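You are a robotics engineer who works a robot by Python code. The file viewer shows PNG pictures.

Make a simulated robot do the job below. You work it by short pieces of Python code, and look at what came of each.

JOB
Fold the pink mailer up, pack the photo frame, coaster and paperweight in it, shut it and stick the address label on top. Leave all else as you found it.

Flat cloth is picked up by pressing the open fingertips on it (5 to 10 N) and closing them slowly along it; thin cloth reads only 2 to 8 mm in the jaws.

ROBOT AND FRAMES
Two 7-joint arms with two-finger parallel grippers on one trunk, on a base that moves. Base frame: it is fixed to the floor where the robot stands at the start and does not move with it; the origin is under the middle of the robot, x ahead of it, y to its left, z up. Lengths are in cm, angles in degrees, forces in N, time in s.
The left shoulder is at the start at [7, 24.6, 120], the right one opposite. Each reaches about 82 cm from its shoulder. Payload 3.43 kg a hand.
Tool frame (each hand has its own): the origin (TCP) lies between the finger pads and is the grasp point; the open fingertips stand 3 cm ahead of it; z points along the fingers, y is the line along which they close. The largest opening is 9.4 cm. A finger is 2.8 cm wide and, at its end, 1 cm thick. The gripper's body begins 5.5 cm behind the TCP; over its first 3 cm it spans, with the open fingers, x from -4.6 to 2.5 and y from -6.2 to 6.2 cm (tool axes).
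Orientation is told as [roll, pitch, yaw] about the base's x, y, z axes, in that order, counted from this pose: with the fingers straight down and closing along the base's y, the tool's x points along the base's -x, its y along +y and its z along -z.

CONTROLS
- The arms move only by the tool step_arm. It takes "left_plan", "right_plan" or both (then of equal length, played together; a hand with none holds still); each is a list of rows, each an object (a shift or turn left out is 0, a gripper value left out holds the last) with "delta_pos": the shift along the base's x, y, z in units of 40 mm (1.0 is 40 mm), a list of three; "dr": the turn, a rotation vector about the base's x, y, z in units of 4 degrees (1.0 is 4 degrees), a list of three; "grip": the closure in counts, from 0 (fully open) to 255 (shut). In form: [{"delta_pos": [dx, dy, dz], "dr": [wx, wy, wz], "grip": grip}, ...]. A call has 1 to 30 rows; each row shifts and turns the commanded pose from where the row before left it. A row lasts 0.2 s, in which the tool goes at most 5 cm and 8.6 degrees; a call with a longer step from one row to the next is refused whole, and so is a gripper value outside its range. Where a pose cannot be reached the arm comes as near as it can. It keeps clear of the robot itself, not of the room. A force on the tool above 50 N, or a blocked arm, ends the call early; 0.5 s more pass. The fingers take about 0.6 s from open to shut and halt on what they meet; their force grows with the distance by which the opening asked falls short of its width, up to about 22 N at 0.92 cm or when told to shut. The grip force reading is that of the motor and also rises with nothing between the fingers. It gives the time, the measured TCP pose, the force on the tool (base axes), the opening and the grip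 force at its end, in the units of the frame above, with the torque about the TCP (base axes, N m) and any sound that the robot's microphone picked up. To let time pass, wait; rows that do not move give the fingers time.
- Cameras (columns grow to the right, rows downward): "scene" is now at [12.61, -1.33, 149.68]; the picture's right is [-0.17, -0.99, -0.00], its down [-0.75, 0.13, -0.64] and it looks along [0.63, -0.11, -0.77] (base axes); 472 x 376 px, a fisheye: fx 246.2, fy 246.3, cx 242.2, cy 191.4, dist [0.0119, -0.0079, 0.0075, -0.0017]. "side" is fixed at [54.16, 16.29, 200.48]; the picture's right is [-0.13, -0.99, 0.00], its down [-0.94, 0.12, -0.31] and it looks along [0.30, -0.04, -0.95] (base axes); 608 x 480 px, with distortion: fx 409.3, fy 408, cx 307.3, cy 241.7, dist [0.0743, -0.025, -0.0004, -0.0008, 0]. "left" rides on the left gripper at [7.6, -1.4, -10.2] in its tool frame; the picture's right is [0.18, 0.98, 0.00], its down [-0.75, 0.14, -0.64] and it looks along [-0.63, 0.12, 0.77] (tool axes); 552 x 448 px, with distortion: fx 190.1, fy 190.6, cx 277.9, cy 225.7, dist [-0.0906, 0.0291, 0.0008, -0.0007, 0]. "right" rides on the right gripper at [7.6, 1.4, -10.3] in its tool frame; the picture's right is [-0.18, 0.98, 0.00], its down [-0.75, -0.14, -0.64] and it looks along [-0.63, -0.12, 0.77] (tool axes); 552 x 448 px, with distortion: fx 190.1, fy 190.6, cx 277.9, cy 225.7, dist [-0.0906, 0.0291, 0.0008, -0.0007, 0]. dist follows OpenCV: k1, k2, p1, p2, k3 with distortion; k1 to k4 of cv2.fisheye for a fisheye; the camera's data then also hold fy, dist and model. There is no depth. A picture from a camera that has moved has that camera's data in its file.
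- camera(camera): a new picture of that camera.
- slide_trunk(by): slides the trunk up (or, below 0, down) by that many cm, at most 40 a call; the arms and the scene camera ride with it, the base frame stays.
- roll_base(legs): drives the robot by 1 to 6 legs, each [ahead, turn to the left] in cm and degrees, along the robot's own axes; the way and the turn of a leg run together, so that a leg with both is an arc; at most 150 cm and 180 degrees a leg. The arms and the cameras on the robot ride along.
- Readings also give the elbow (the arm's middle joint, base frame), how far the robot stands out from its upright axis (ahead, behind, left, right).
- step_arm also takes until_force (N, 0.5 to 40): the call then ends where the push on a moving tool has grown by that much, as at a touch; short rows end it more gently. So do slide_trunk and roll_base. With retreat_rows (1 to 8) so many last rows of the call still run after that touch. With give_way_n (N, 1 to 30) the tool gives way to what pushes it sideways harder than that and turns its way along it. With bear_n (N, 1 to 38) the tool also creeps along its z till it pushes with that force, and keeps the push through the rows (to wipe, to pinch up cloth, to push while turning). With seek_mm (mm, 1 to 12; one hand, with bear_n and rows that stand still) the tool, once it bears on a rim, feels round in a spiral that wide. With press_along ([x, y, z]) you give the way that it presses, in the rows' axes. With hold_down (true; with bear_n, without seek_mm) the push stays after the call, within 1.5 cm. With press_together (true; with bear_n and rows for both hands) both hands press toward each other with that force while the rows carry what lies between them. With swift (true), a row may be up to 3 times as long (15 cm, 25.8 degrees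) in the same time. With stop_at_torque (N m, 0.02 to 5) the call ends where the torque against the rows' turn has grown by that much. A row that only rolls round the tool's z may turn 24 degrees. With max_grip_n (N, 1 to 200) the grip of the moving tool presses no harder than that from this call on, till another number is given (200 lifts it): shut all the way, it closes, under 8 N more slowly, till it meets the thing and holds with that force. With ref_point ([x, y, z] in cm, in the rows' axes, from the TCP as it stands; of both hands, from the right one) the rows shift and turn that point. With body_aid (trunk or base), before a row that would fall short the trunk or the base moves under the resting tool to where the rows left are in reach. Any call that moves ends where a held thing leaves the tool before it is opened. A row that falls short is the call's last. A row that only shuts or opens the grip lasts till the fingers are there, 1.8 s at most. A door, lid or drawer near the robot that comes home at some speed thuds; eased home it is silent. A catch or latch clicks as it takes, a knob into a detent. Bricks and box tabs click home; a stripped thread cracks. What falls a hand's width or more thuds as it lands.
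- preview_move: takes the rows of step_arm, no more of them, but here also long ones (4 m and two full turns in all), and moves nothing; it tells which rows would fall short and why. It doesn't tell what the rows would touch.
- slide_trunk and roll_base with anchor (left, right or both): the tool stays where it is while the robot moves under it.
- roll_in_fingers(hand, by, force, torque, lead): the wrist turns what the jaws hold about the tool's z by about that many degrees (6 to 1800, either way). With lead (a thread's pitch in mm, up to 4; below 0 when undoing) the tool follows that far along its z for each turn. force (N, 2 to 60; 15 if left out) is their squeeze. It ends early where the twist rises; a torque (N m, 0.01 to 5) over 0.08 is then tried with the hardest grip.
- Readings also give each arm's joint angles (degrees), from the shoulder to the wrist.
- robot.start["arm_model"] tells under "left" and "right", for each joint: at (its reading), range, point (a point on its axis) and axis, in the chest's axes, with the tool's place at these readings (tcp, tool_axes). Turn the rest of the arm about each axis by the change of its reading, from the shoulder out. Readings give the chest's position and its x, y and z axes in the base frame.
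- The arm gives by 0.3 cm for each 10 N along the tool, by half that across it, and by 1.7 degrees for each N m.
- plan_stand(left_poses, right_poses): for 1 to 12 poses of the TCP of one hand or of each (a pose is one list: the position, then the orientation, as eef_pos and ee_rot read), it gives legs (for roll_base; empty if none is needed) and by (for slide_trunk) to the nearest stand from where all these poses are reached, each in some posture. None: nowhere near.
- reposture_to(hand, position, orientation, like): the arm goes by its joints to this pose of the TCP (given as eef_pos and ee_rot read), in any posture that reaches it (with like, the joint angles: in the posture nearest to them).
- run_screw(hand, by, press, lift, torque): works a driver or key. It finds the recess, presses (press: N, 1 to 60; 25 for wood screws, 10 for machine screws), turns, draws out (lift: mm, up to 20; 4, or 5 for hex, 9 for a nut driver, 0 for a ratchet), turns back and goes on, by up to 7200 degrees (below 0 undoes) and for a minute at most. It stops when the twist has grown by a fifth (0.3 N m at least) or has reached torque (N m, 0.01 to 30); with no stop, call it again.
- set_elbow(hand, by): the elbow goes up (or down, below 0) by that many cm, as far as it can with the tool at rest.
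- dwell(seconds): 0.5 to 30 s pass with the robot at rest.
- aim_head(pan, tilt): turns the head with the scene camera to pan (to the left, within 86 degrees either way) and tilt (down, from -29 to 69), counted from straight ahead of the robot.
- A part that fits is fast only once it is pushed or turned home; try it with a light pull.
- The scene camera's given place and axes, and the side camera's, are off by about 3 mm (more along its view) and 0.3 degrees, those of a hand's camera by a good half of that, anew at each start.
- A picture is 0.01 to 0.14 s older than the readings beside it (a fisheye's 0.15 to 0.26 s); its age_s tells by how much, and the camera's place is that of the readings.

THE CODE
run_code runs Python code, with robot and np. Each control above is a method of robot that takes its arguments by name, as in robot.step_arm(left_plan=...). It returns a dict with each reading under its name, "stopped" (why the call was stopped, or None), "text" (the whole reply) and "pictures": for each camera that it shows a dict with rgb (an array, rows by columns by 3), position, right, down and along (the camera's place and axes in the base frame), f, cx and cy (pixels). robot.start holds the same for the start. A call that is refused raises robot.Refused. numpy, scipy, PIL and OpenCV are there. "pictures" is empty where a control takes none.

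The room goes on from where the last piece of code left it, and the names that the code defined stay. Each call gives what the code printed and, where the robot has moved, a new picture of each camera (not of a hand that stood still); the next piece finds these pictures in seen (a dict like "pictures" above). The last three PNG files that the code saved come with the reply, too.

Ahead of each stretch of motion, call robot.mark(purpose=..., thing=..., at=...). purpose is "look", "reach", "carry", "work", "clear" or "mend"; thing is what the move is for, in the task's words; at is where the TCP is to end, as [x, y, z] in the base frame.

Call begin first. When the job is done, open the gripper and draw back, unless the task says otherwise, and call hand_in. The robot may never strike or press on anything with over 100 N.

Request:
begin()

```text
The code runs in /workdir/runs/start0.
t: 0.0
left_eef_pos: [41.18, 9.77, 102.82]
left_ee_rot: [0.1, 0.0, 0.1]
left_contact_force: [-0.2, -0.1, 0.8]
left_torque: [-0.01, 0.02, -0.03]
left_gripper_width: 9.38
left_finger_force: 0.0
left_joint angles: [153.5, 3.9, 28.2, 118.1, -10.3, -49.0, 54.7]
left_elbow: [22.06, 25.11, 144.89]
right_eef_pos: [38.51, -25.47, 102.72]
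right_ee_rot: [0.0, -0.2, 0.1]
right_contact_force: [-0.3, 0.5, 0.1]
right_torque: [0.02, 0.02, -0.02]
right_gripper_width: 9.4
right_finger_force: 0.0
right_joint angles: [165.2, 24.5, 6.3, 131.3, -26.5, -49.3, 44.1]
right_elbow: [16.51, -36.47, 144.98]
trunk travel left (down, up): [-78.0, 6.0]
robot x, y, heading: [-0.13, -0.24, 0.1]
stands out: [47.3, 27.2, 32.0, 43.2]
chest position: [0.14, 0.03, 120.06]
chest axes: [[1.0, 0.0, -0.0001], [0.0, 1.0, 0.0001], [0.0001, -0.0001, 1.0]]
head pan, tilt: [-9.9, 50.0]
at 0 s; pictures: scene, right, left, side
```

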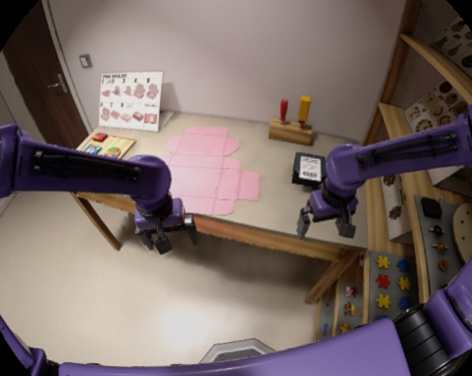

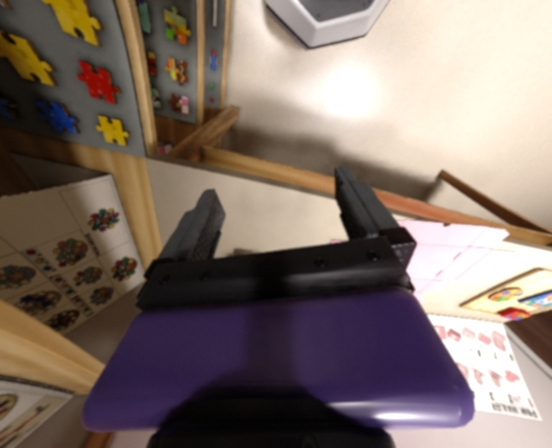

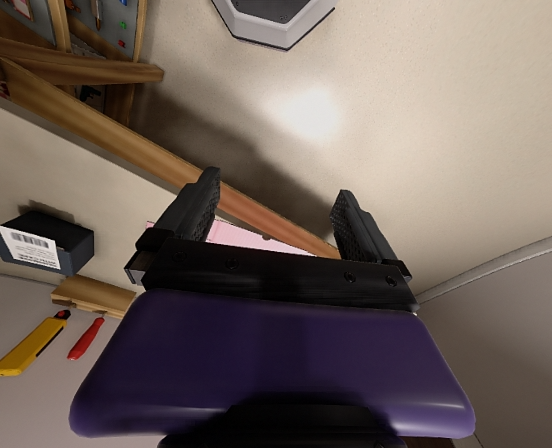

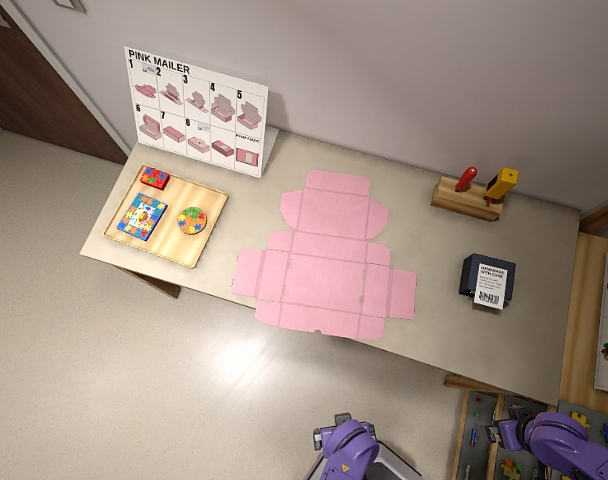

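```python
import cv2, numpy as np
from PIL import Image
print(robot.start.keys())
for k,v in robot.start['pictures'].items():
    print(k,{a:(b if a!='rgb' else b.shape) for a,b in v.items()})
print(robot.start['arm_model'])
def save(name,img,box=None,s=3):
    if box is not None:
        img=img[box[1]:box[3],box[0]:box[2]]
    im=Image.fromarray(img).resize((int(img.shape[1]*s),int(img.shape[0]*s)),Image.BICUBIC)
    im.save(name)
P=robot.start['pictures']
save('a.png',P['side']['rgb'],(110,35,290,190),7)
save('b.png',P['side']['rgb'],(220,160,430,350),6)
save('c.png',P['scene']['rgb'],(60,60,380,260),4)
```

```text
dict_keys(['stopped', 'text', 't', 'left_eef_pos', 'left_ee_rot', 'left_contact_force', 'left_torque', 'left_gripper_width', 'left_finger_force', 'left_joint angles', 'left_elbow', 'right_eef_pos', 'right_ee_rot', 'right_contact_force', 'right_torque', 'right_gripper_width', 'right_finger_force', 'right_joint angles', 'right_elbow', 'trunk travel left (down, up)', 'robot x, y, heading', 'stands out', 'chest position', 'chest axes', 'head pan, tilt', 'pictures', 'arm_model'])
scene {'position': array([ 12.61,  -1.33, 149.68]), 'right': array([-1.715e-01, -9.852e-01, -1.000e-04]), 'down': array([-0.7545,  0.1314, -0.643 ]), 'along': array([ 0.6335, -0.1102, -0.7659]), 'f': 246.2, 'cx': 242.2, 'cy': 191.4, 'fy': 246.3, 'dist': array([ 0.0119, -0.0079,  0.0075, -0.0017]), 'model': 'fisheye', 'age_s': 0.194, 'rgb': (376, 472, 3)}
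right {'position': array([ 30.71, -24.12, 112.85]), 'right': array([ 1.837e-01,  9.830e-01, -3.000e-04]), 'down': array([ 0.752 , -0.1403,  0.6441]), 'along': array([ 0.633 , -0.1185, -0.765 ]), 'f': 190.1, 'cx': 277.9, 'cy': 225.7, 'fy': 190.6, 'dist': array([-0.0906,  0.0291,  0.0008, -0.0007,  0.    ]), 'model': 'radial', 'age_s': 0.079, 'rgb': (448, 552, 3)}
left {'position': array([ 33.83,   8.24, 113.07]), 'right': array([-0.186 ,  0.9826,  0.0012]), 'down': array([0.7536, 0.1418, 0.6419]), 'along': array([ 0.6305,  0.1202, -0.7668]), 'f': 190.1, 'cx': 277.9, 'cy': 225.7, 'fy': 190.6, 'dist': array([-0.0906,  0.0291,  0.0008, -0.0007,  0.    ]), 'model': 'radial', 'age_s': 0.073, 'rgb': (448, 552, 3)}
side {'position': array([ 54.16,  16.29, 200.48]), 'right': array([-0.1278, -0.9918,  0.    ]), 'down': array([-0.9445,  0.1217, -0.3051]), 'along': array([ 0.3026, -0.039 , -0.9523]), 'f': 409.3, 'cx': 307.3, 'cy': 241.7, 'fy': 408.0, 'dist': array([ 0.0743, -0.025 , -0.0004, -0.0008,  0.    ]), 'model': 'radial', 'age_s': 0.09, 'rgb': (480, 608, 3)}
{'left': {'at': [153.54, 3.86, 28.17, 118.08, -10.3, -49.0, 54.69], 'range': [[-66.0, 170.0], [-23.0, 147.0], [-147.0, 147.0], [2.0, 144.0], [-164.0, 164.0], [-164.0, 164.0], [-172.0, 172.0]], 'point': [[6.99, 17.72, 0.01], [6.99, 24.64, 0.01], [10.85, 25.22, 7.76], [22.24, 25.19, 24.79], [29.87, 19.92, 18.68], [41.23, 9.75, 1.8], [41.23, 9.75, -3.7]], 'axis': [[0.0, -1.0, 0.0001], [-0.8953, 0.0, 0.4455], [-0.4445, -0.0674, -0.8932], [0.3962, 0.8795, -0.2635], [-0.4995, 0.4473, 0.7419], [-0.7067, -0.5005, 0.5001], [-0.0003, 0.0002, 1.0]], 'slides': [False, False, False, False, False, False, False], 'tcp': [41.24, 9.75, -17.2], 'tool_axes': [[-1.0, -0.0001, -0.0003], [-0.0001, 1.0, -0.0002], [0.0003, -0.0002, -1.0]]}, 'right':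 {'at': [165.17, 24.54, 6.26, 131.29, -26.5, -49.29, 44.06], 'range': [[-66.0, 170.0], [-23.0, 147.0], [-147.0, 147.0], [2.0, 144.0], [-164.0, 164.0], [-164.0, 164.0], [-172.0, 172.0]], 'point': [[6.99, -17.7, 0.01], [6.99, -24.62, 0.01], [9.01, -28.23, 7.65], [16.61, -36.35, 24.85], [25.21, -33.35, 18.49], [38.33, -25.42, 1.69], [38.34, -25.42, -3.81]], 'axis': [[0.0, -1.0, 0.0001], [0.9667, 0.0, -0.2559], [0.2328, -0.4153, 0.8794], [0.0002, 0.9043, 0.427], [0.5771, 0.3486, -0.7385], [0.6041, -0.6217, -0.4987], [0.0016, -0.0008, -1.0]], 'slides': [False, False, False, False, False, False, False], 'tcp': [38.37, -25.44, -17.31], 'tool_axes': [[-1.0, -0.0017, -0.0016], [-0.0017, 1.0, -0.0008], [0.0016, -0.0008, -1.0]]}}
at 0 s; pictures: a.png, b.png, c.png
```

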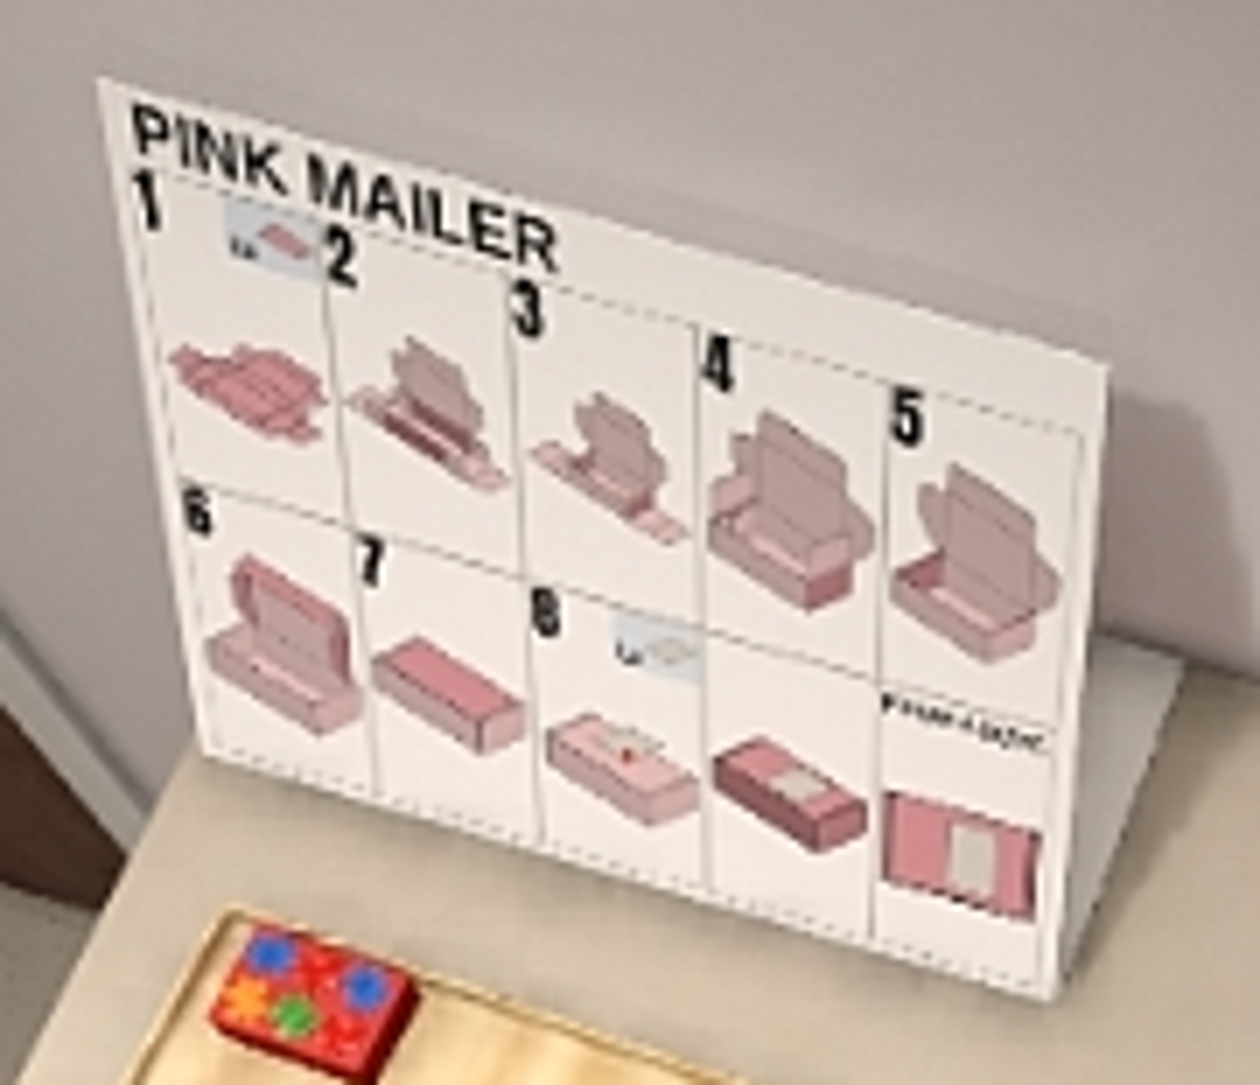

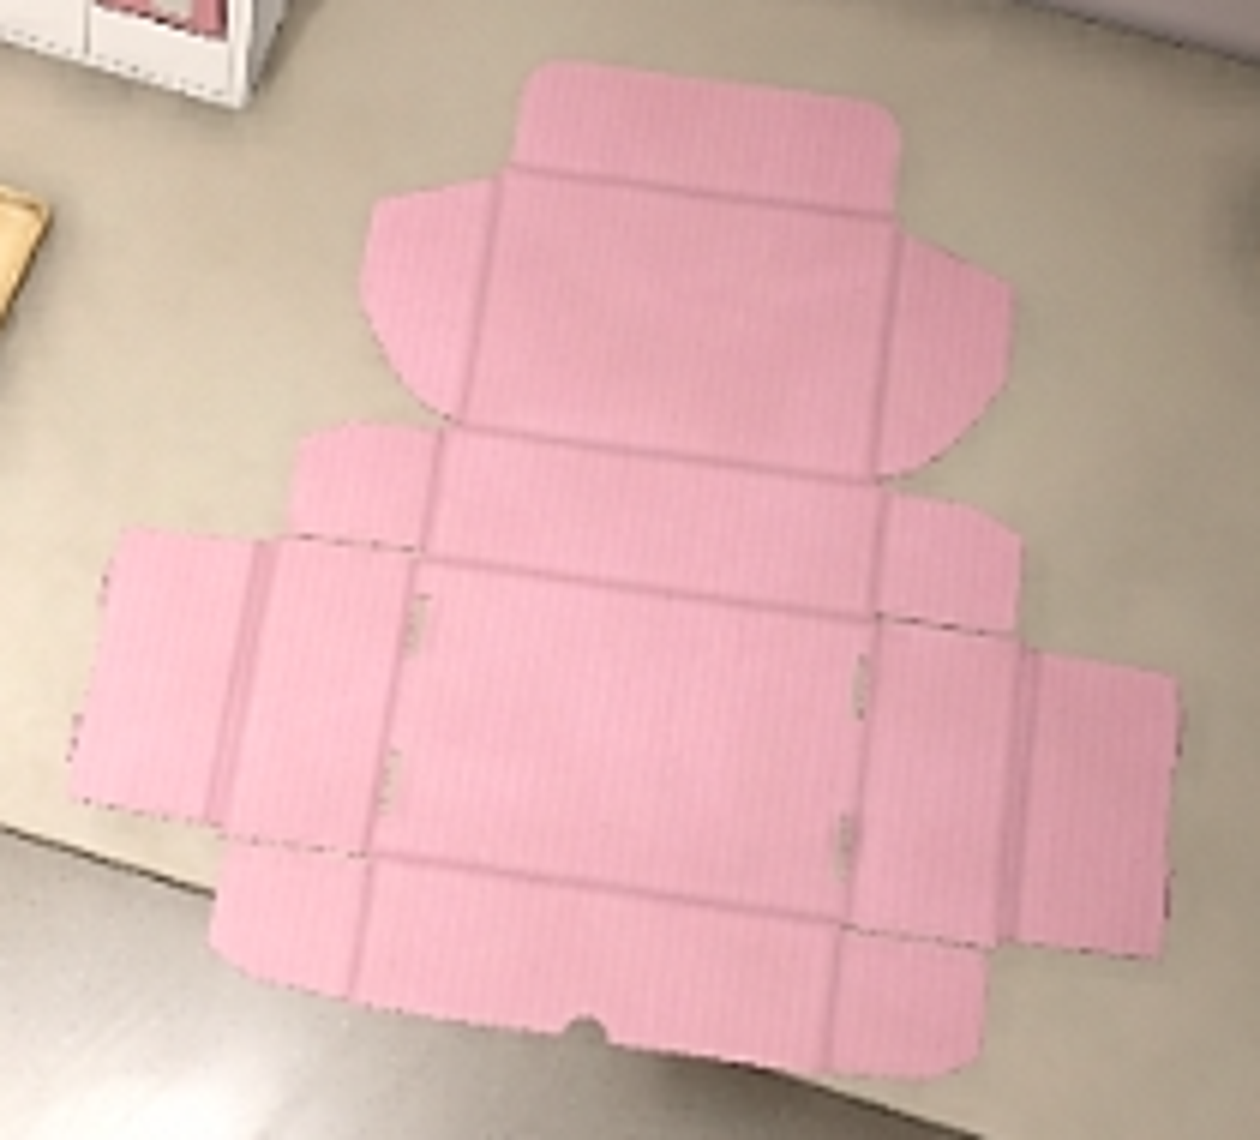

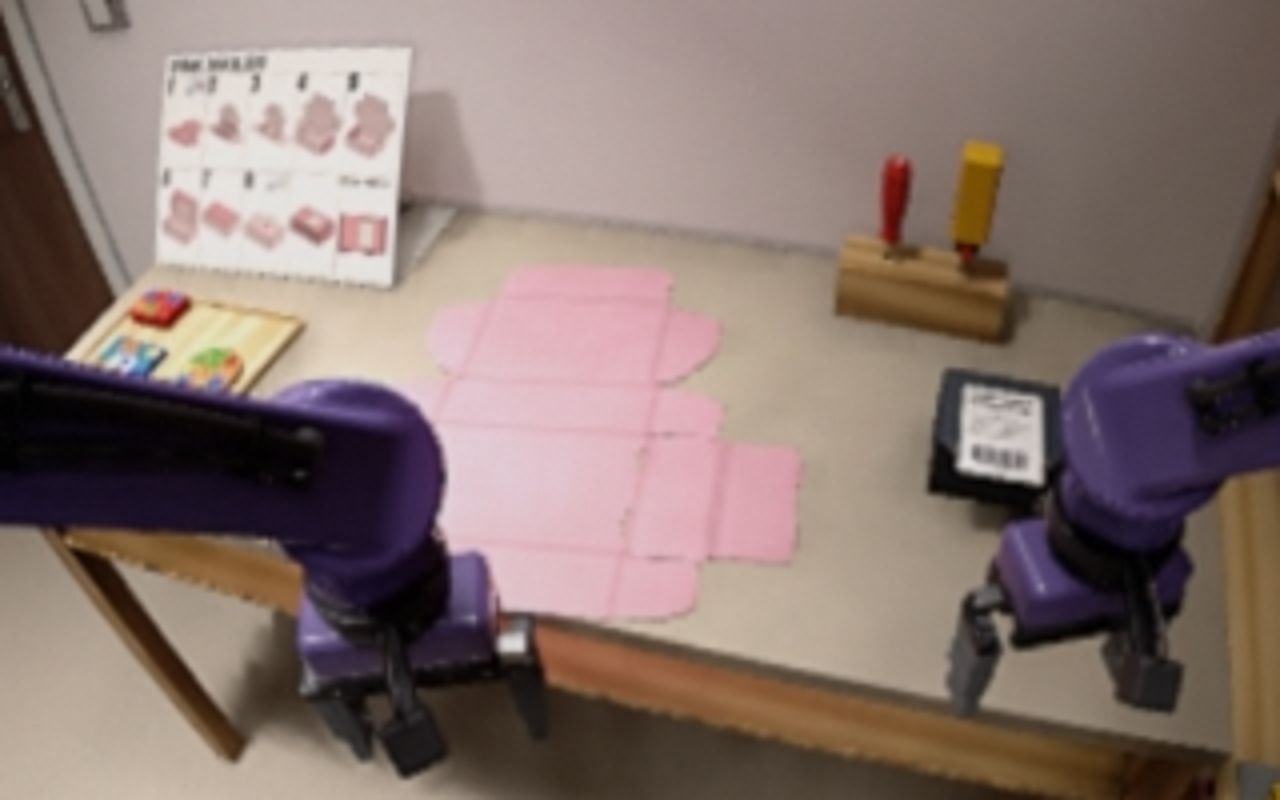

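```python
from scipy.spatial.transform import Rotation as Rot
from scipy.optimize import least_squares
np.set_printoptions(precision=2,suppress=True,linewidth=160)
def KD(c): return np.array([[c['f'],0,c['cx']],[0,c['fy'],c['cy']],[0,0,1.]]),np.array(c['dist'],float)
def RC(c):
    M=np.array([c['right'],c['down'],c['along']],float)
    u,s,vt=np.linalg.svd(M); return u@vt
def ray(c,uv):
    K,D=KD(c); uv=np.array(uv,float).reshape(-1,1,2)
    if c['model']=='fisheye': n=cv2.fisheye.undistortPoints(uv,K,D)
    else: n=cv2.undistortPointsIter(uv,K,D,None,None,(cv2.TERM_CRITERIA_COUNT|cv2.TERM_CRITERIA_EPS,100,1e-9))
    n=n.reshape(-1,2); d=np.c_[n,np.ones(len(n))]@RC(c)
    return d/np.linalg.norm(d,axis=1)[:,None]
def proj(c,X):
    K,D=KD(c); X=np.array(X,float).reshape(-1,3); Y=(X-c['position'])@RC(c).T
    if c['model']=='fisheye':
        r=np.hypot(Y[:,0],Y[:,1]); th=np.arctan2(r,Y[:,2]); td=th*(1+D[0]*th**2+D[1]*th**4+D[2]*th**6+D[3]*th**8)
        s=td/np.maximum(r,1e-9); return np.c_[K[0,0]*Y[:,0]*s+K[0,2],K[1,1]*Y[:,1]*s+K[1,2]]
    uv,_=cv2.projectPoints(Y.reshape(-1,1,3),np.zeros(3),np.zeros(3),K,D); uv=uv.reshape(-1,2)
    uv[Y[:,2]<0.3]=np.nan
    return uv
def onz(c,uv,z):
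    d=ray(c,uv); t=(z-c['position'][2])/d[:,2]; return c['position']+d*t[:,None]
def tri(*obs):
    A=np.zeros((3,3));b=np.zeros(3)
    for c,uv in obs:
        d=ray(c,uv)[0]; M=np.eye(3)-np.outer(d,d); A+=M; b+=M@c['position']
    X=np.linalg.solve(A,b)
    return X,[float(np.linalg.norm(proj(c,X)[0]-np.array(uv))) for c,uv in obs]
def avg(cam,n=6):
    ims=[];
    for i in range(n):
        r=robot.camera(camera=cam); c=r['pictures'][cam]; ims.append(c['rgb'].astype(float))
    c=dict(c); c['rgb']=np.clip(np.mean(ims,0),0,255).astype(np.uint8); return c
S0=avg('side',8); C0=avg('scene',8)
def fb(p,box,s): return (box[0]+(p[0]+.5)/s-.5, box[1]+(p[1]+.5)/s-.5)
bb=(220,160,430,350); bc=(60,60,380,260)
pairs={'innerR_far':((1180,678),(802,447)),'innerR_near':((1160,958),(794,562)),'lidRfar':((895,220),(668,303)),'lidLfar':((505,168),(500,297)),'baseRfar':((876,617),(648,433)),'baseRnear':((842,924),(626,555)),'lidRnear':((874,481),(657,385)),'earR':((1015,284),(720,319))}
for k,(a,b) in pairs.items():
    print(k,*tri((S0,fb(a,bb,6)),(C0,fb(b,bc,4))))
save('a.png',S0['rgb'],(110,35,290,190),7)
save('b.png',S0['rgb'],(90,150,250,280),7)
save('c.png',S0['rgb'],(410,150,560,330),6)
```

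```text
innerR_far [ 78.41 -19.77  80.85] [0.5801891820289999, 0.4242299360337346]
innerR_near [ 65.08 -16.09  80.14] [0.595574632049942, 0.4684904015228823]
lidRfar [105.09 -10.06  80.05] [0.06155788968522872, 0.041345264906852586]
lidLfar [111.05   9.95  79.6 ] [0.5330879636801988, 0.3556150167427784]
baseRfar [83.51 -5.28 80.38] [0.02631122308362717, 0.019653862262117686]
baseRnear [68.63 -1.28 79.9 ] [0.735926901217419, 0.5905660986028144]
lidRnear [90.83 -6.78 80.04] [0.9421610674166964, 0.6793049629569939]
earR [100.45 -15.5   80.49] [0.2675687042542733, 0.1805717789089982]
at 0 s; pictures: a.png, b.png, c.png
```

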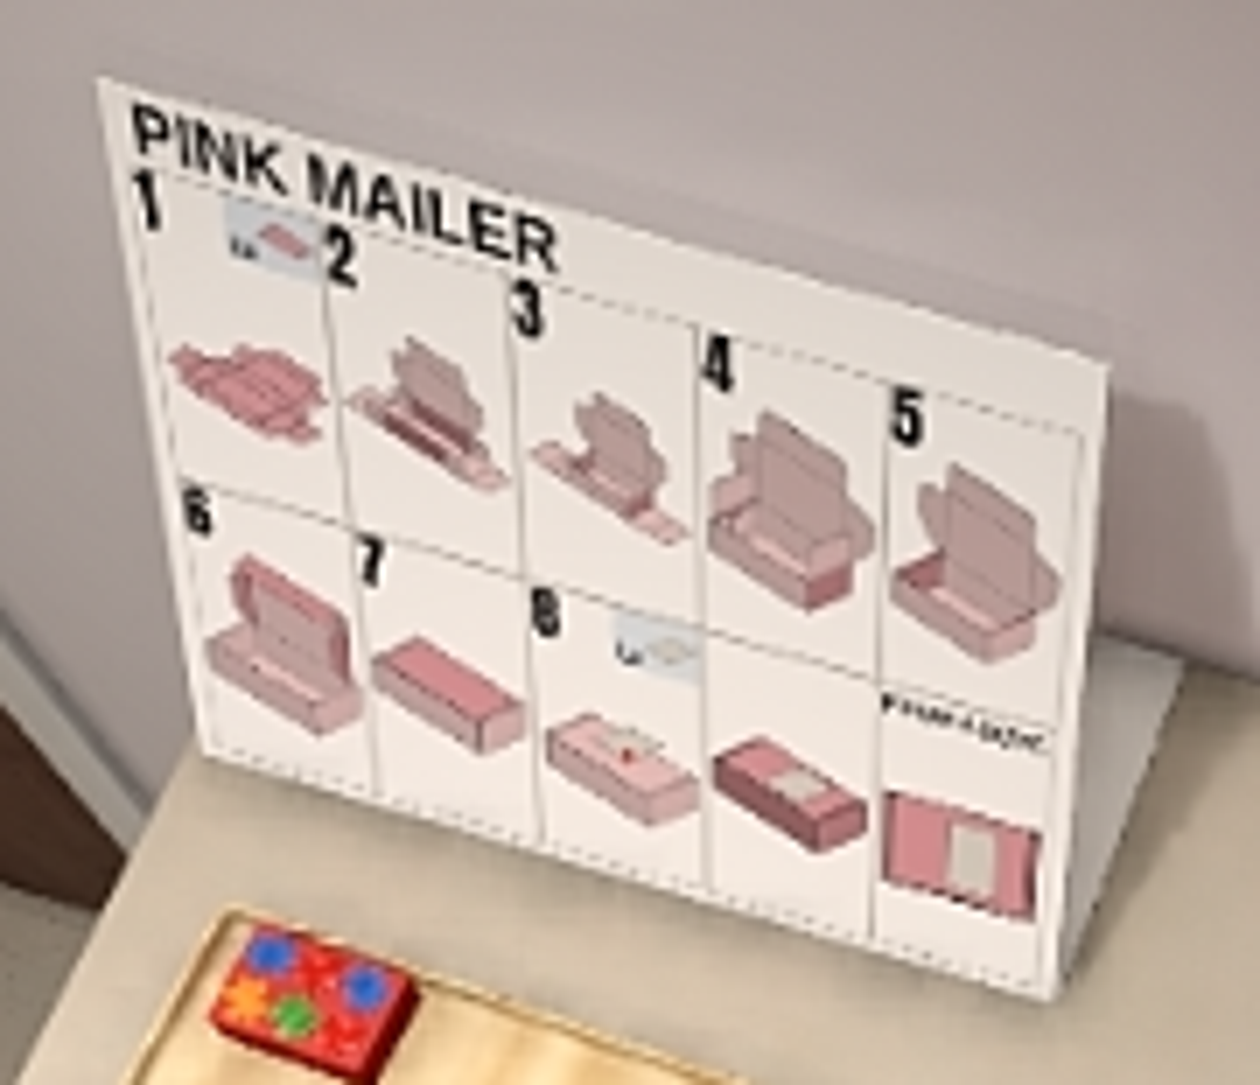

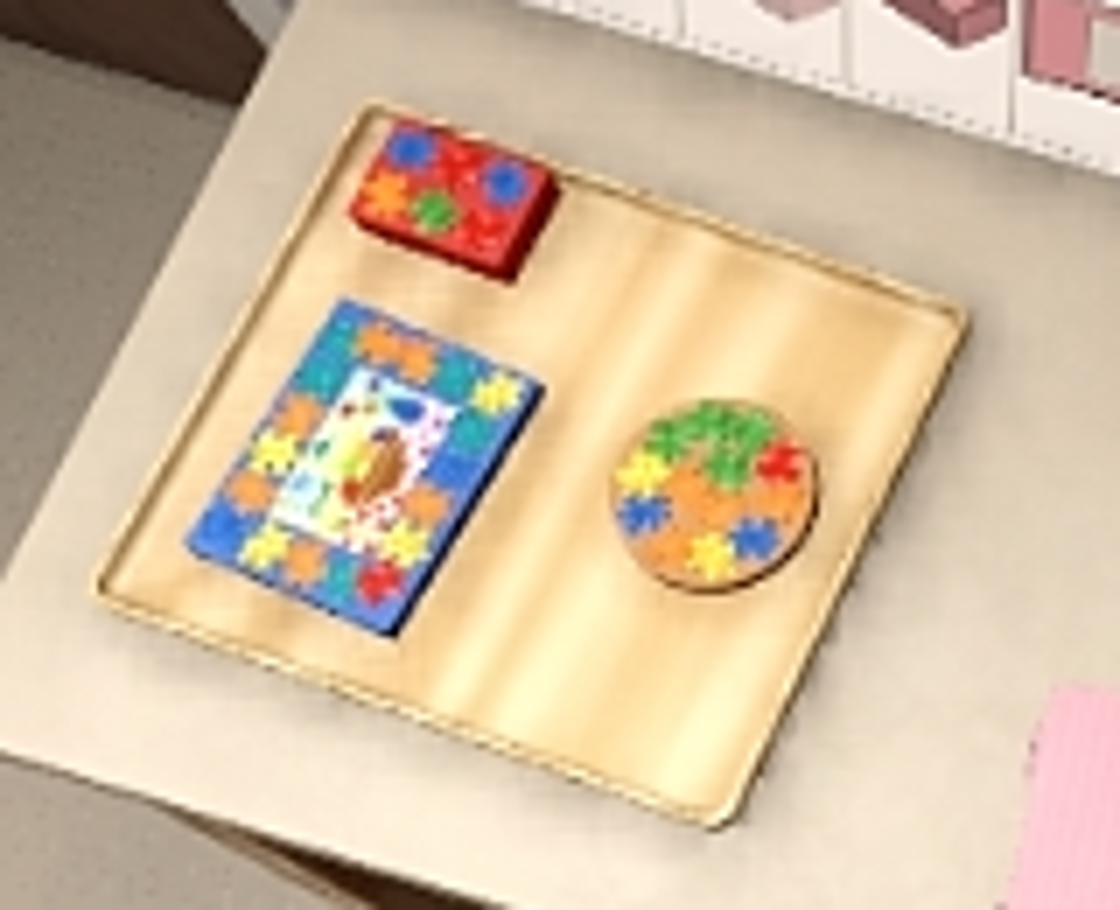

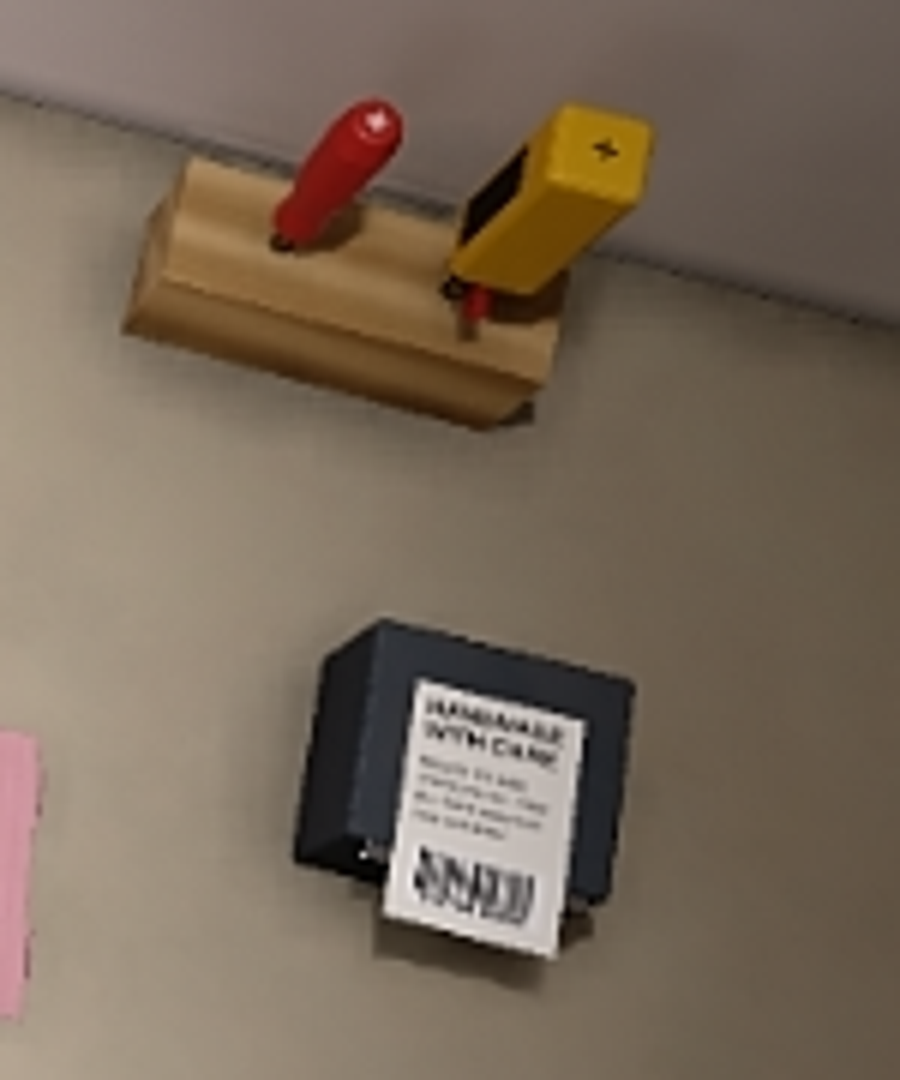

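```python
ZT=80.0
def ortho(c,org,yaw,ur,vr,z,ppc=20,grid=5):
    # u ahead (up in picture), v left
    a=np.radians(yaw); U=np.array([np.cos(a),np.sin(a),0]);V=np.array([-np.sin(a),np.cos(a),0])
    H=int((ur[1]-ur[0])*ppc);W=int((vr[1]-vr[0])*ppc)
    uu=ur[1]-(np.arange(H))/ppc; vv=vr[1]-(np.arange(W))/ppc
    X=np.array([org[0],org[1],z])+uu[:,None,None]*U+vv[None,:,None]*V
    uv=np.nan_to_num(proj(c,X.reshape(-1,3)),nan=-1).reshape(H,W,2).astype(np.float32)
    im=cv2.remap(c['rgb'],uv[...,0],uv[...,1],cv2.INTER_CUBIC)
    if grid:
        for u in np.arange(np.ceil(ur[0]/grid)*grid,ur[1],grid):
            for v in np.arange(np.ceil(vr[0]/grid)*grid,vr[1],grid):
                p=(int(round((vr[1]-v)*ppc)),int(round((ur[1]-u)*ppc)))
                cv2.drawMarker(im,p,(0,90,255),cv2.MARKER_CROSS,7,1)
            cv2.putText(im,'%g'%u,(2,int((ur[1]-u)*ppc)),0,0.45,(0,0,255),1)
        for v in np.arange(np.ceil(vr[0]/grid)*grid,vr[1],grid):
            cv2.putText(im,'%g'%v,(int((vr[1]-v)*ppc),12),0,0.45,(0,0,255),1)
    return im
pts={'bFL':(418,559),'bFR':(876,617),'bNR':(842,924),'bNL':(372,854)}
Q={k:onz(S0,fb(v,bb,6),80.15)[0] for k,v in pts.items()};print(Q)
ctr=np.mean(list(Q.values()),0); 
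dv=Q['bFL']-Q['bFR']+Q['bNL']-Q['bNR']; du=Q['bFL']-Q['bNL']+Q['bFR']-Q['bNR']
print(ctr,np.degrees(np.arctan2(du[1],du[0])),np.degrees(np.arctan2(dv[1],dv[0]))-90,np.linalg.norm(du)/2,np.linalg.norm(dv)/2)
yaw0=np.degrees(np.arctan2(dv[1],dv[0]))-90
Image.fromarray(ortho(S0,ctr,yaw0,(-18,42),(-31,31),80.15,20)).save('a.png')
Image.fromarray(ortho(S0,(0,0),0,(20,150),(-85,100),80.0,7,10)).save('b.png')
```

```text
{'bFL': array([89.57, 17.3 , 80.15]), 'bFR': array([83.57, -5.33, 80.15]), 'bNR': array([68.55, -1.03, 80.15]), 'bNL': array([74.85, 21.25, 80.15])}
[79.13  8.05 80.15] -15.519376714801535 -15.315963084298488 15.430794753532021 23.277073825021823
at 0 s; pictures: a.png, b.png
```

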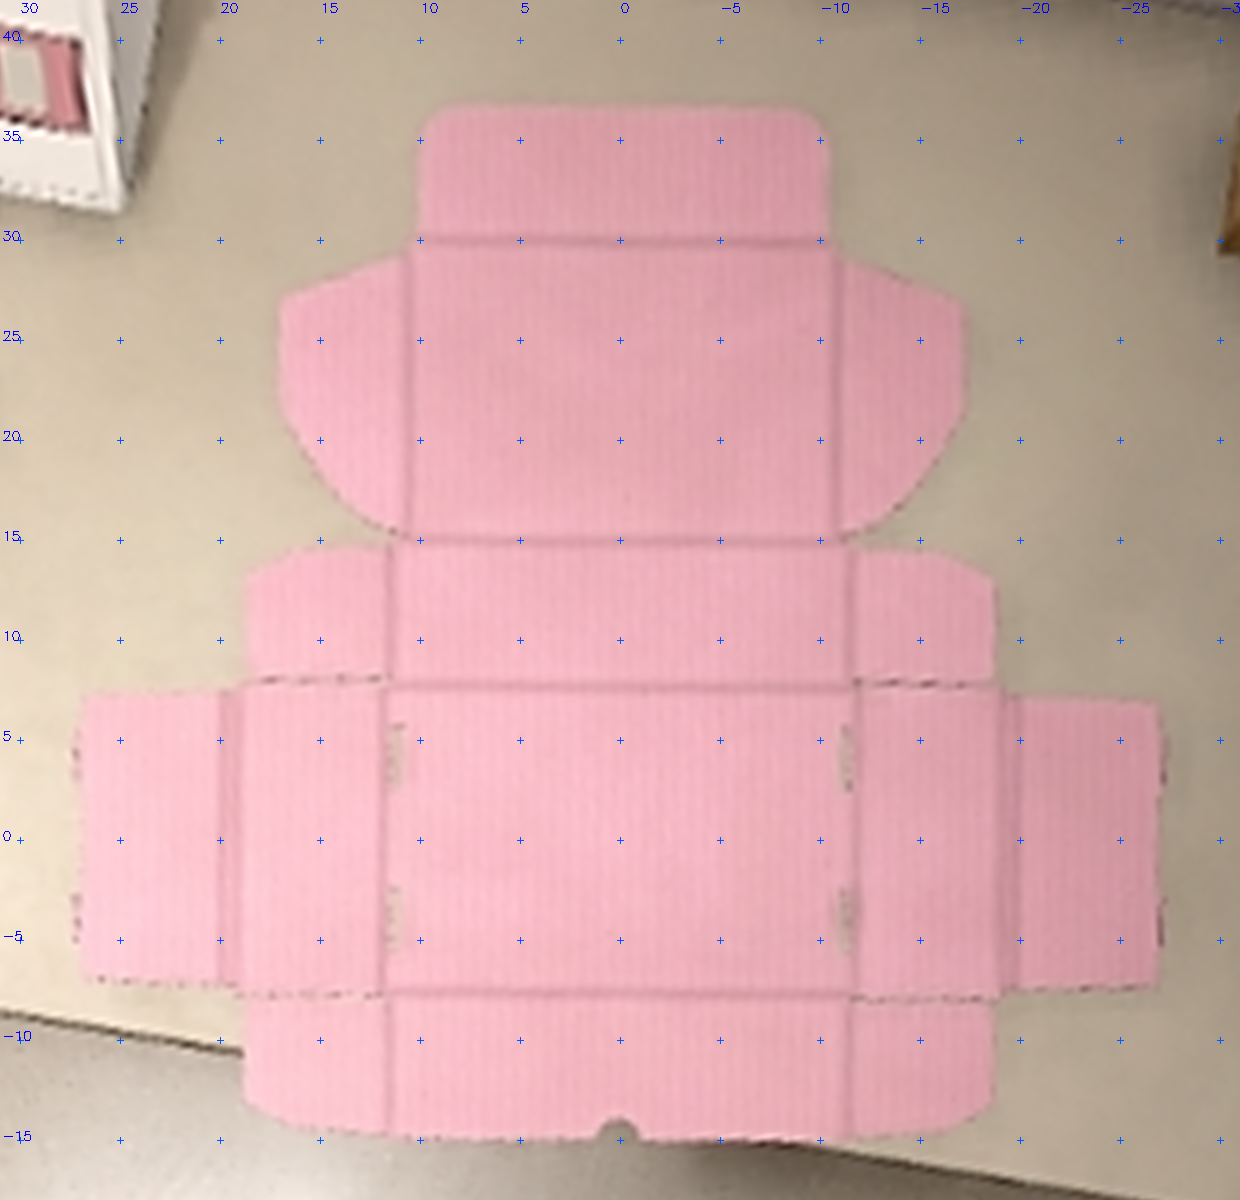

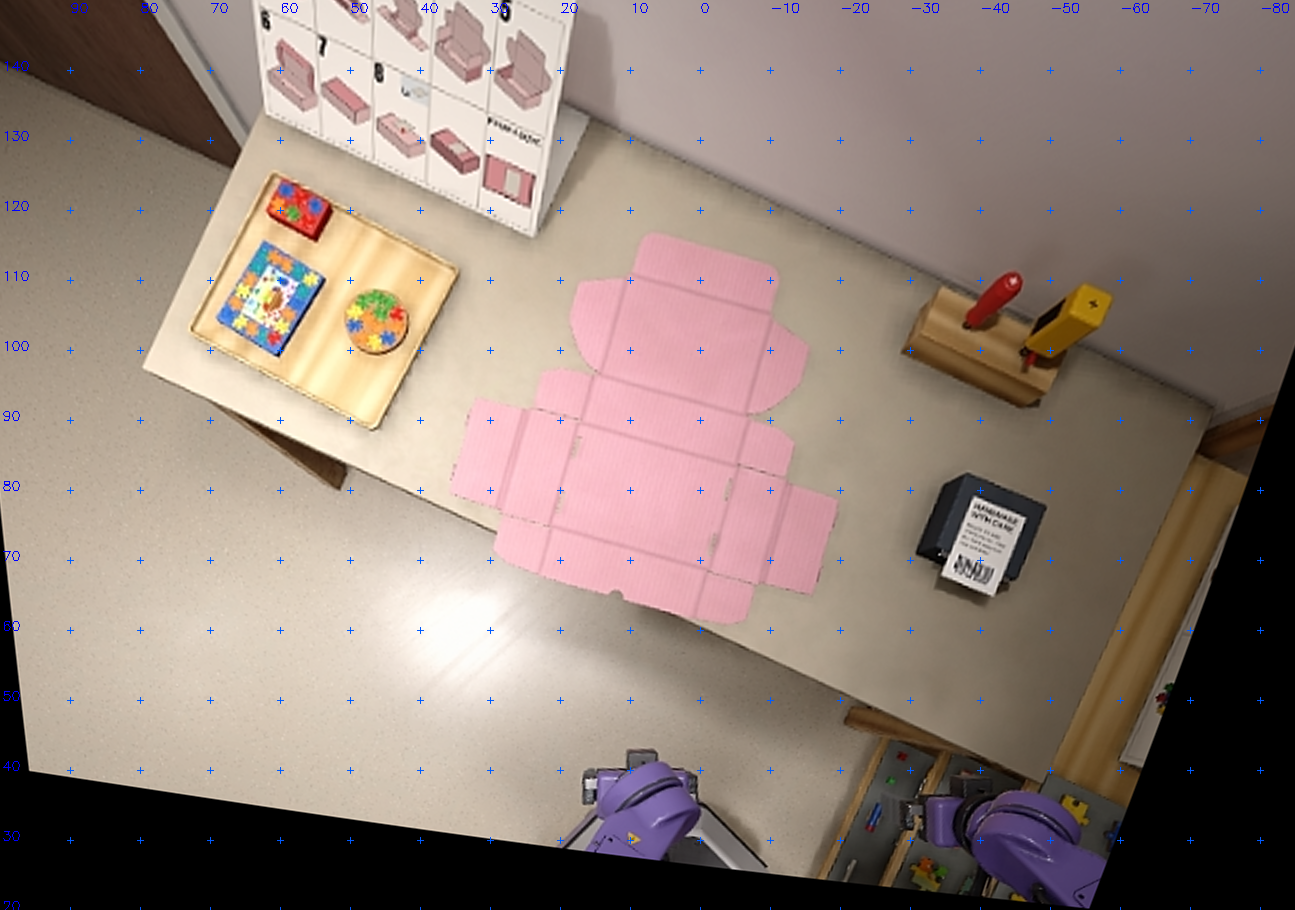

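```python
L0=avg('left',4); R0=avg('right',4)
def gam(im,g=0.55): return (255*(im/255.)**g).astype(np.uint8)
save('a.png',gam(L0['rgb']),(60,140,490,448),3)
save('b.png',gam(S0['rgb']),(280,380,608,480),4)
save('c.png',gam(C0['rgb']),(100,130,400,376),4)
```

```text
at 0 s; pictures: a.png, b.png, c.png
```

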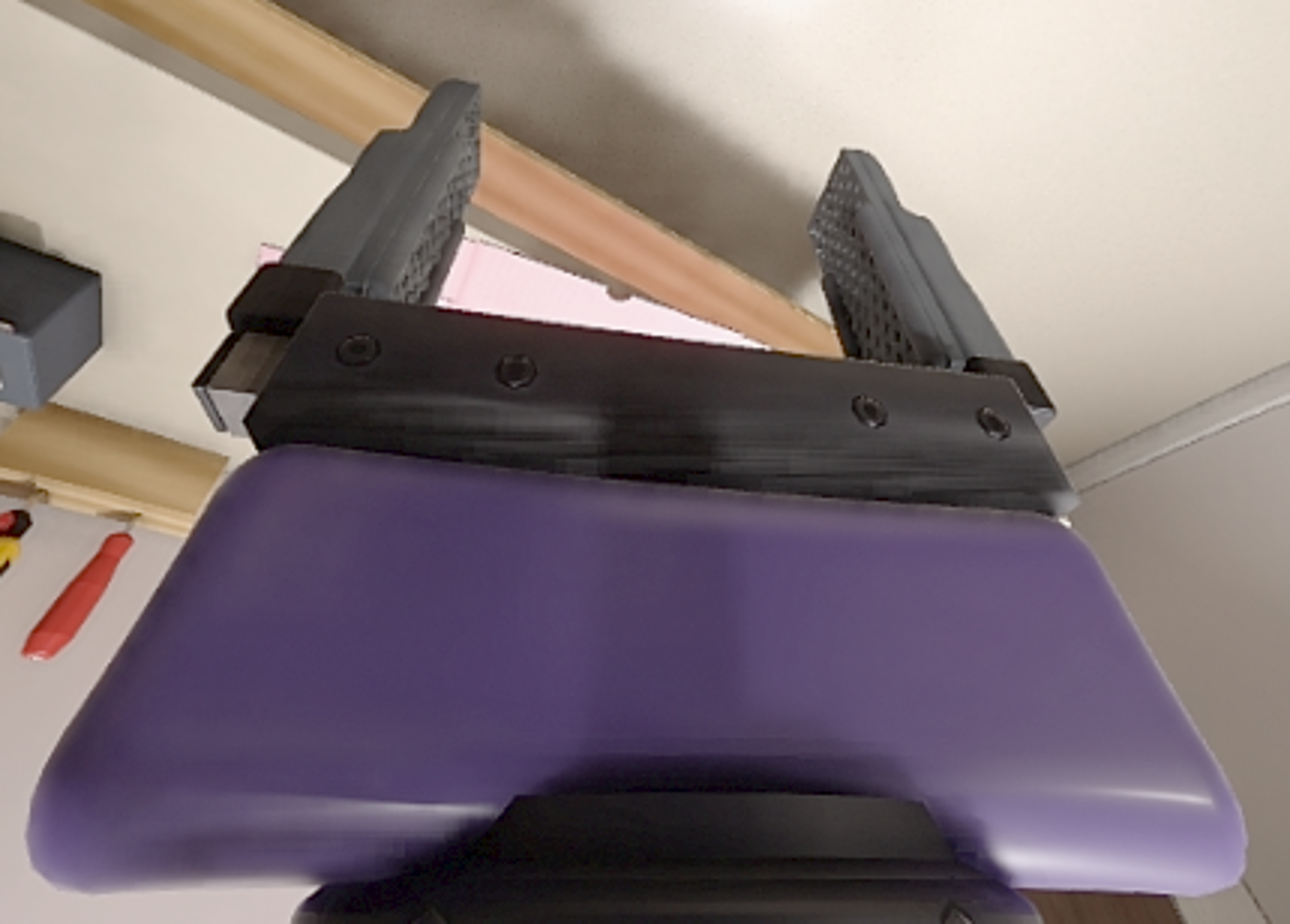

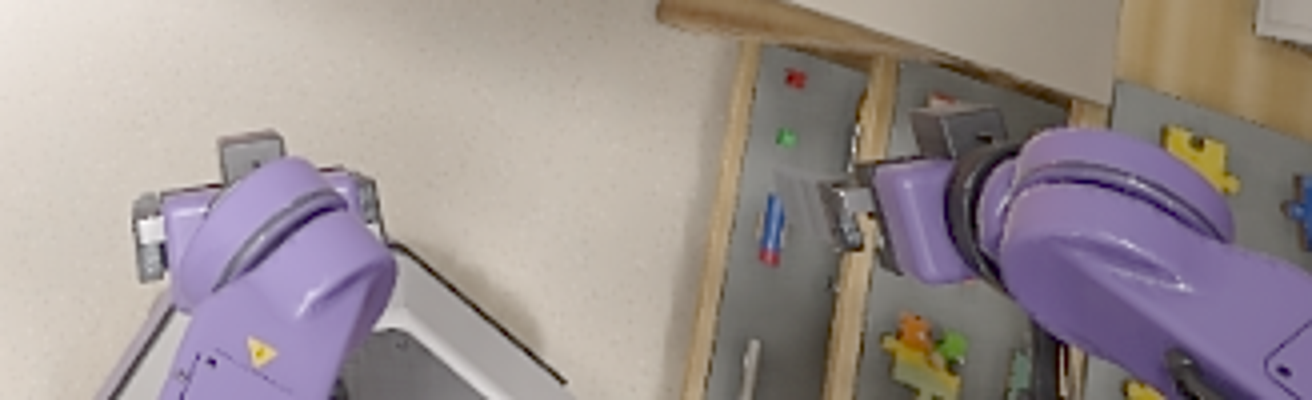

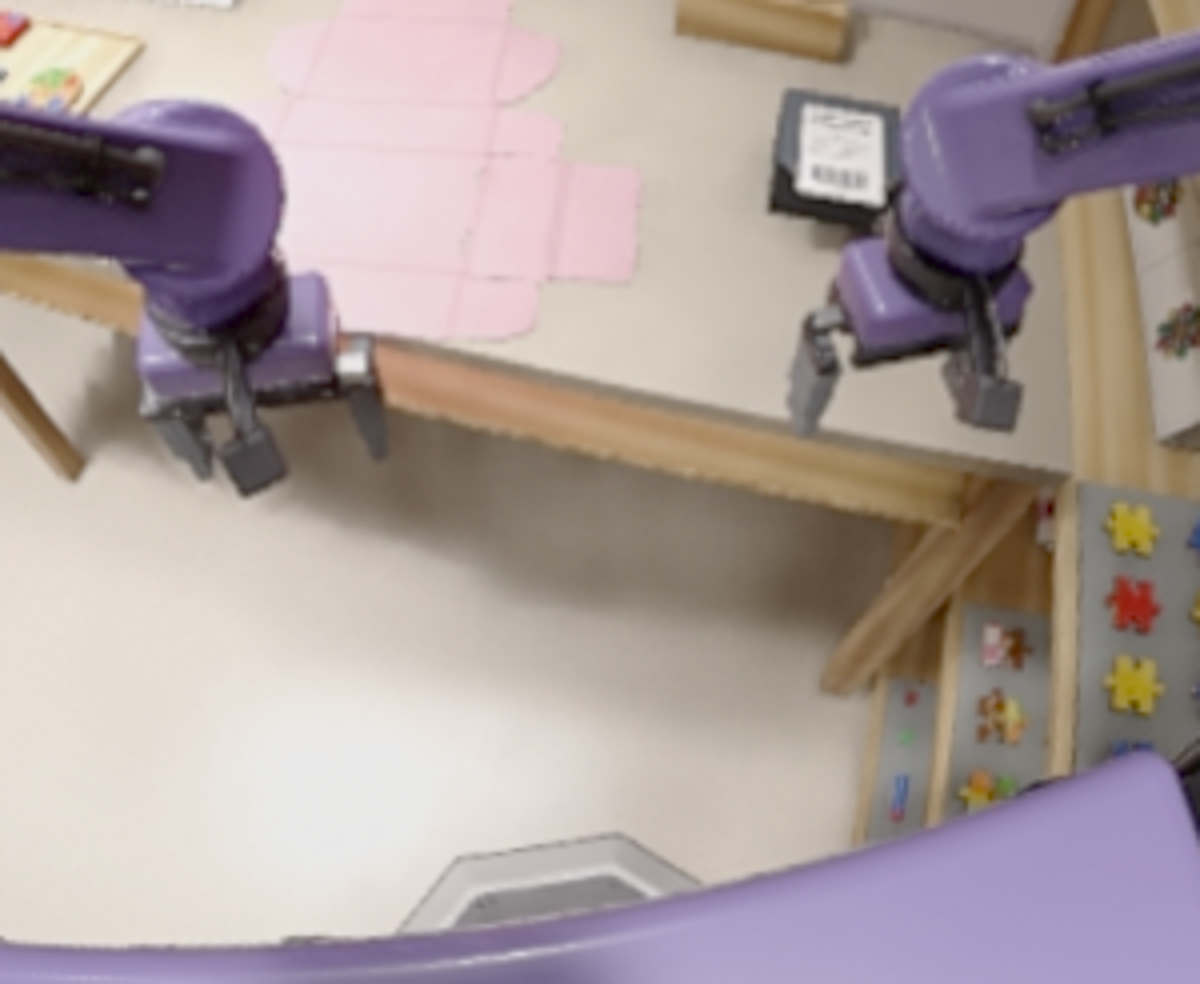

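```python
AM=robot.start['arm_model']
def fk(h,q):
    m=AM[h]; R=np.eye(3); t=np.zeros(3); P=[]
    for i in range(7):
        a=np.array(m['axis'][i]);a=a/np.linalg.norm(a); p=np.array(m['point'][i])
        P.append(R@p+t)
        Ri=Rot.from_rotvec(a*np.radians(q[i]-m['at'][i])).as_matrix()
        t=R@(p-Ri@p)+t; R=R@Ri
    return R@np.array(m['tcp'])+t, R@np.array(m['tool_axes']).T, np.array(P)
R0m=np.diag([-1.,1,-1])
def rpy2R(r): return Rot.from_euler('xyz',r,degrees=True).as_matrix()@R0m
def R2rpy(R): return Rot.from_matrix(R@R0m.T).as_euler('xyz',degrees=True)
def ik(h,p,R,q0):
    m=AM[h]; rg=np.array(m['range'])
    def f(q):
        a,b,_=fk(h,q); return np.r_[a-p,Rot.from_matrix(b@R.T).as_rotvec()*20,(q-q0)*0.002]
    s=least_squares(f,np.clip(q0,rg[:,0]+2.1,rg[:,1]-2.1),bounds=(rg[:,0]+2,rg[:,1]-2))
    e=f(s.x); return s.x,np.linalg.norm(e[:3]),np.degrees(np.linalg.norm(e[3:6])/20)
# gripper points seen by own camera -> tool frame
tp=np.array(robot.start['left_eef_pos']); TR=rpy2R(robot.start['left_ee_rot'])
def intool(c,uv,axis,val):
    d=ray(c,uv)[0]@TR; o=(c['position']-tp)@TR
    return o+d*(val-o[axis])/d[axis]
bx=(60,140,490,448)
for n,p,ax,v in [('tipL near',(478,83),1,-4.7),('tipL far',(478,180),1,-4.7),('tipR near',(843,150),1,4.7),('tipR far',(808,222),1,4.7),('tipL out',(440,82),2,3),('stepL',(382,132),0,1.2),('stepL in',(412,128),0,1.2),('baseL',(280,262),0,1.2),('baseLin',(345,290),0,1.2),('purple L',(262,452),0,2.5),('purple L back',(30,830),0,2.5),('purple R',(1075,530),0,2.5),('purple Rback',(1245,840),0,2.5),('rail',(195,385),0,0.8)]:
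    print(n,intool(L0,fb(p,bx,3),ax,v))
print('base front',tri((C0,fb((620,833),(100,130),4)),(L0,(288,51))),tri((C0,fb((457,857),(100,130),4)),(L0,(233,38))),tri((C0,fb((620,833),(100,130),4)),(L0,(233,38))))
bs=(410,150); 
for k,(a,b) in {'lab far L':((420,680),(963,383)),'lab far R':((585,720),(1043,393)),'lab near L':((385,915),(956,470)),'lab near R':((555,957),(1046,487)),'disp farL':((385,618),(947,370)),'disp bot':((295,860),(927,492)),'block bl':((122,330),(836,313)),'block tl':((163,277),(840,262)),'red':((377,120),(897,160)),'yel':((605,150),(983,150))}.items():
    print(k,*tri((S0,fb(a,bs,6)),(C0,fb(b,bc,4))))
save('a.png',C0['rgb'],(70,120,150,170),14)
save('b.png',C0['rgb'],(280,140,340,200),14)
print(onz(S0,[(470,390),(455,478),(447,383)],0),onz(S0,[(561,405),(580,213),(81,254)],80))
```

```text
tipL near [ 1.19 -4.7   2.86]
tipL far [-1.58 -4.7   2.83]
tipR near [1.08 4.7  2.9 ]
tipR far [-1.46  4.7   3.1 ]
tipL out [ 1.   -5.66  3.  ]
stepL [ 1.2  -5.92 -0.06]
stepL in [ 1.2  -5.43  0.27]
baseL [ 1.2  -5.94 -4.09]
baseLin [ 1.2  -4.84 -4.46]
purple L [ 2.5  -4.04 -7.71]
purple L back [ 2.5  -4.06 -9.97]
purple R [ 2.5   3.87 -7.76]
purple Rback [ 2.5   3.78 -9.94]
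rail [ 0.8  -6.15 -6.05]
base front (array([25.27,  1.31, 62.07]), [27.54647519587921, 56.42153159676991]) (array([25.32,  3.03, 69.61]), [17.963520316642263, 44.42696578015633]) (array([ 25.63, -10.26,  15.62]), [0.5035792224590967, 0.7173479528587008])
lab far L [ 77.46 -35.32  88.13] [0.34602949480358913, 0.2274419603729567]
lab far R [ 74.58 -42.35  88.47] [0.6400993983647824, 0.40065968630028]
lab near L [ 66.95 -31.07  87.72] [0.47229589157161717, 0.3337370082573335]
lab near R [ 64.24 -38.73  86.94] [0.66270225541686, 0.44307392500320886]
disp farL [ 80.92 -35.07  86.84] [0.358843689620148, 0.23429387346984526]
disp bot [ 70.91 -30.62  80.51] [0.05357960151505277, 0.03797933075648526]
block bl [ 99.67 -28.73  80.22] [0.39318002949147374, 0.2529085571403751]
block tl [ 99.41 -28.59  87.6 ] [0.4270377695333437, 0.26908631149110285]
red [100.94 -34.7   99.45] [0.7071870200207185, 0.4050329212484862]
yel [ 96.7  -42.34 102.69] [0.5568375751750335, 0.3008061283637561]
[[ 38.16 -56.07   0.  ]
 [  5.1  -40.62   0.  ]
 [ 42.25 -46.56   0.  ]] [[ 38.25 -49.95  80.  ]
 [ 90.92 -73.17  80.  ]
 [ 97.25  79.17  80.  ]]
at 0 s; pictures: a.png, b.png
```

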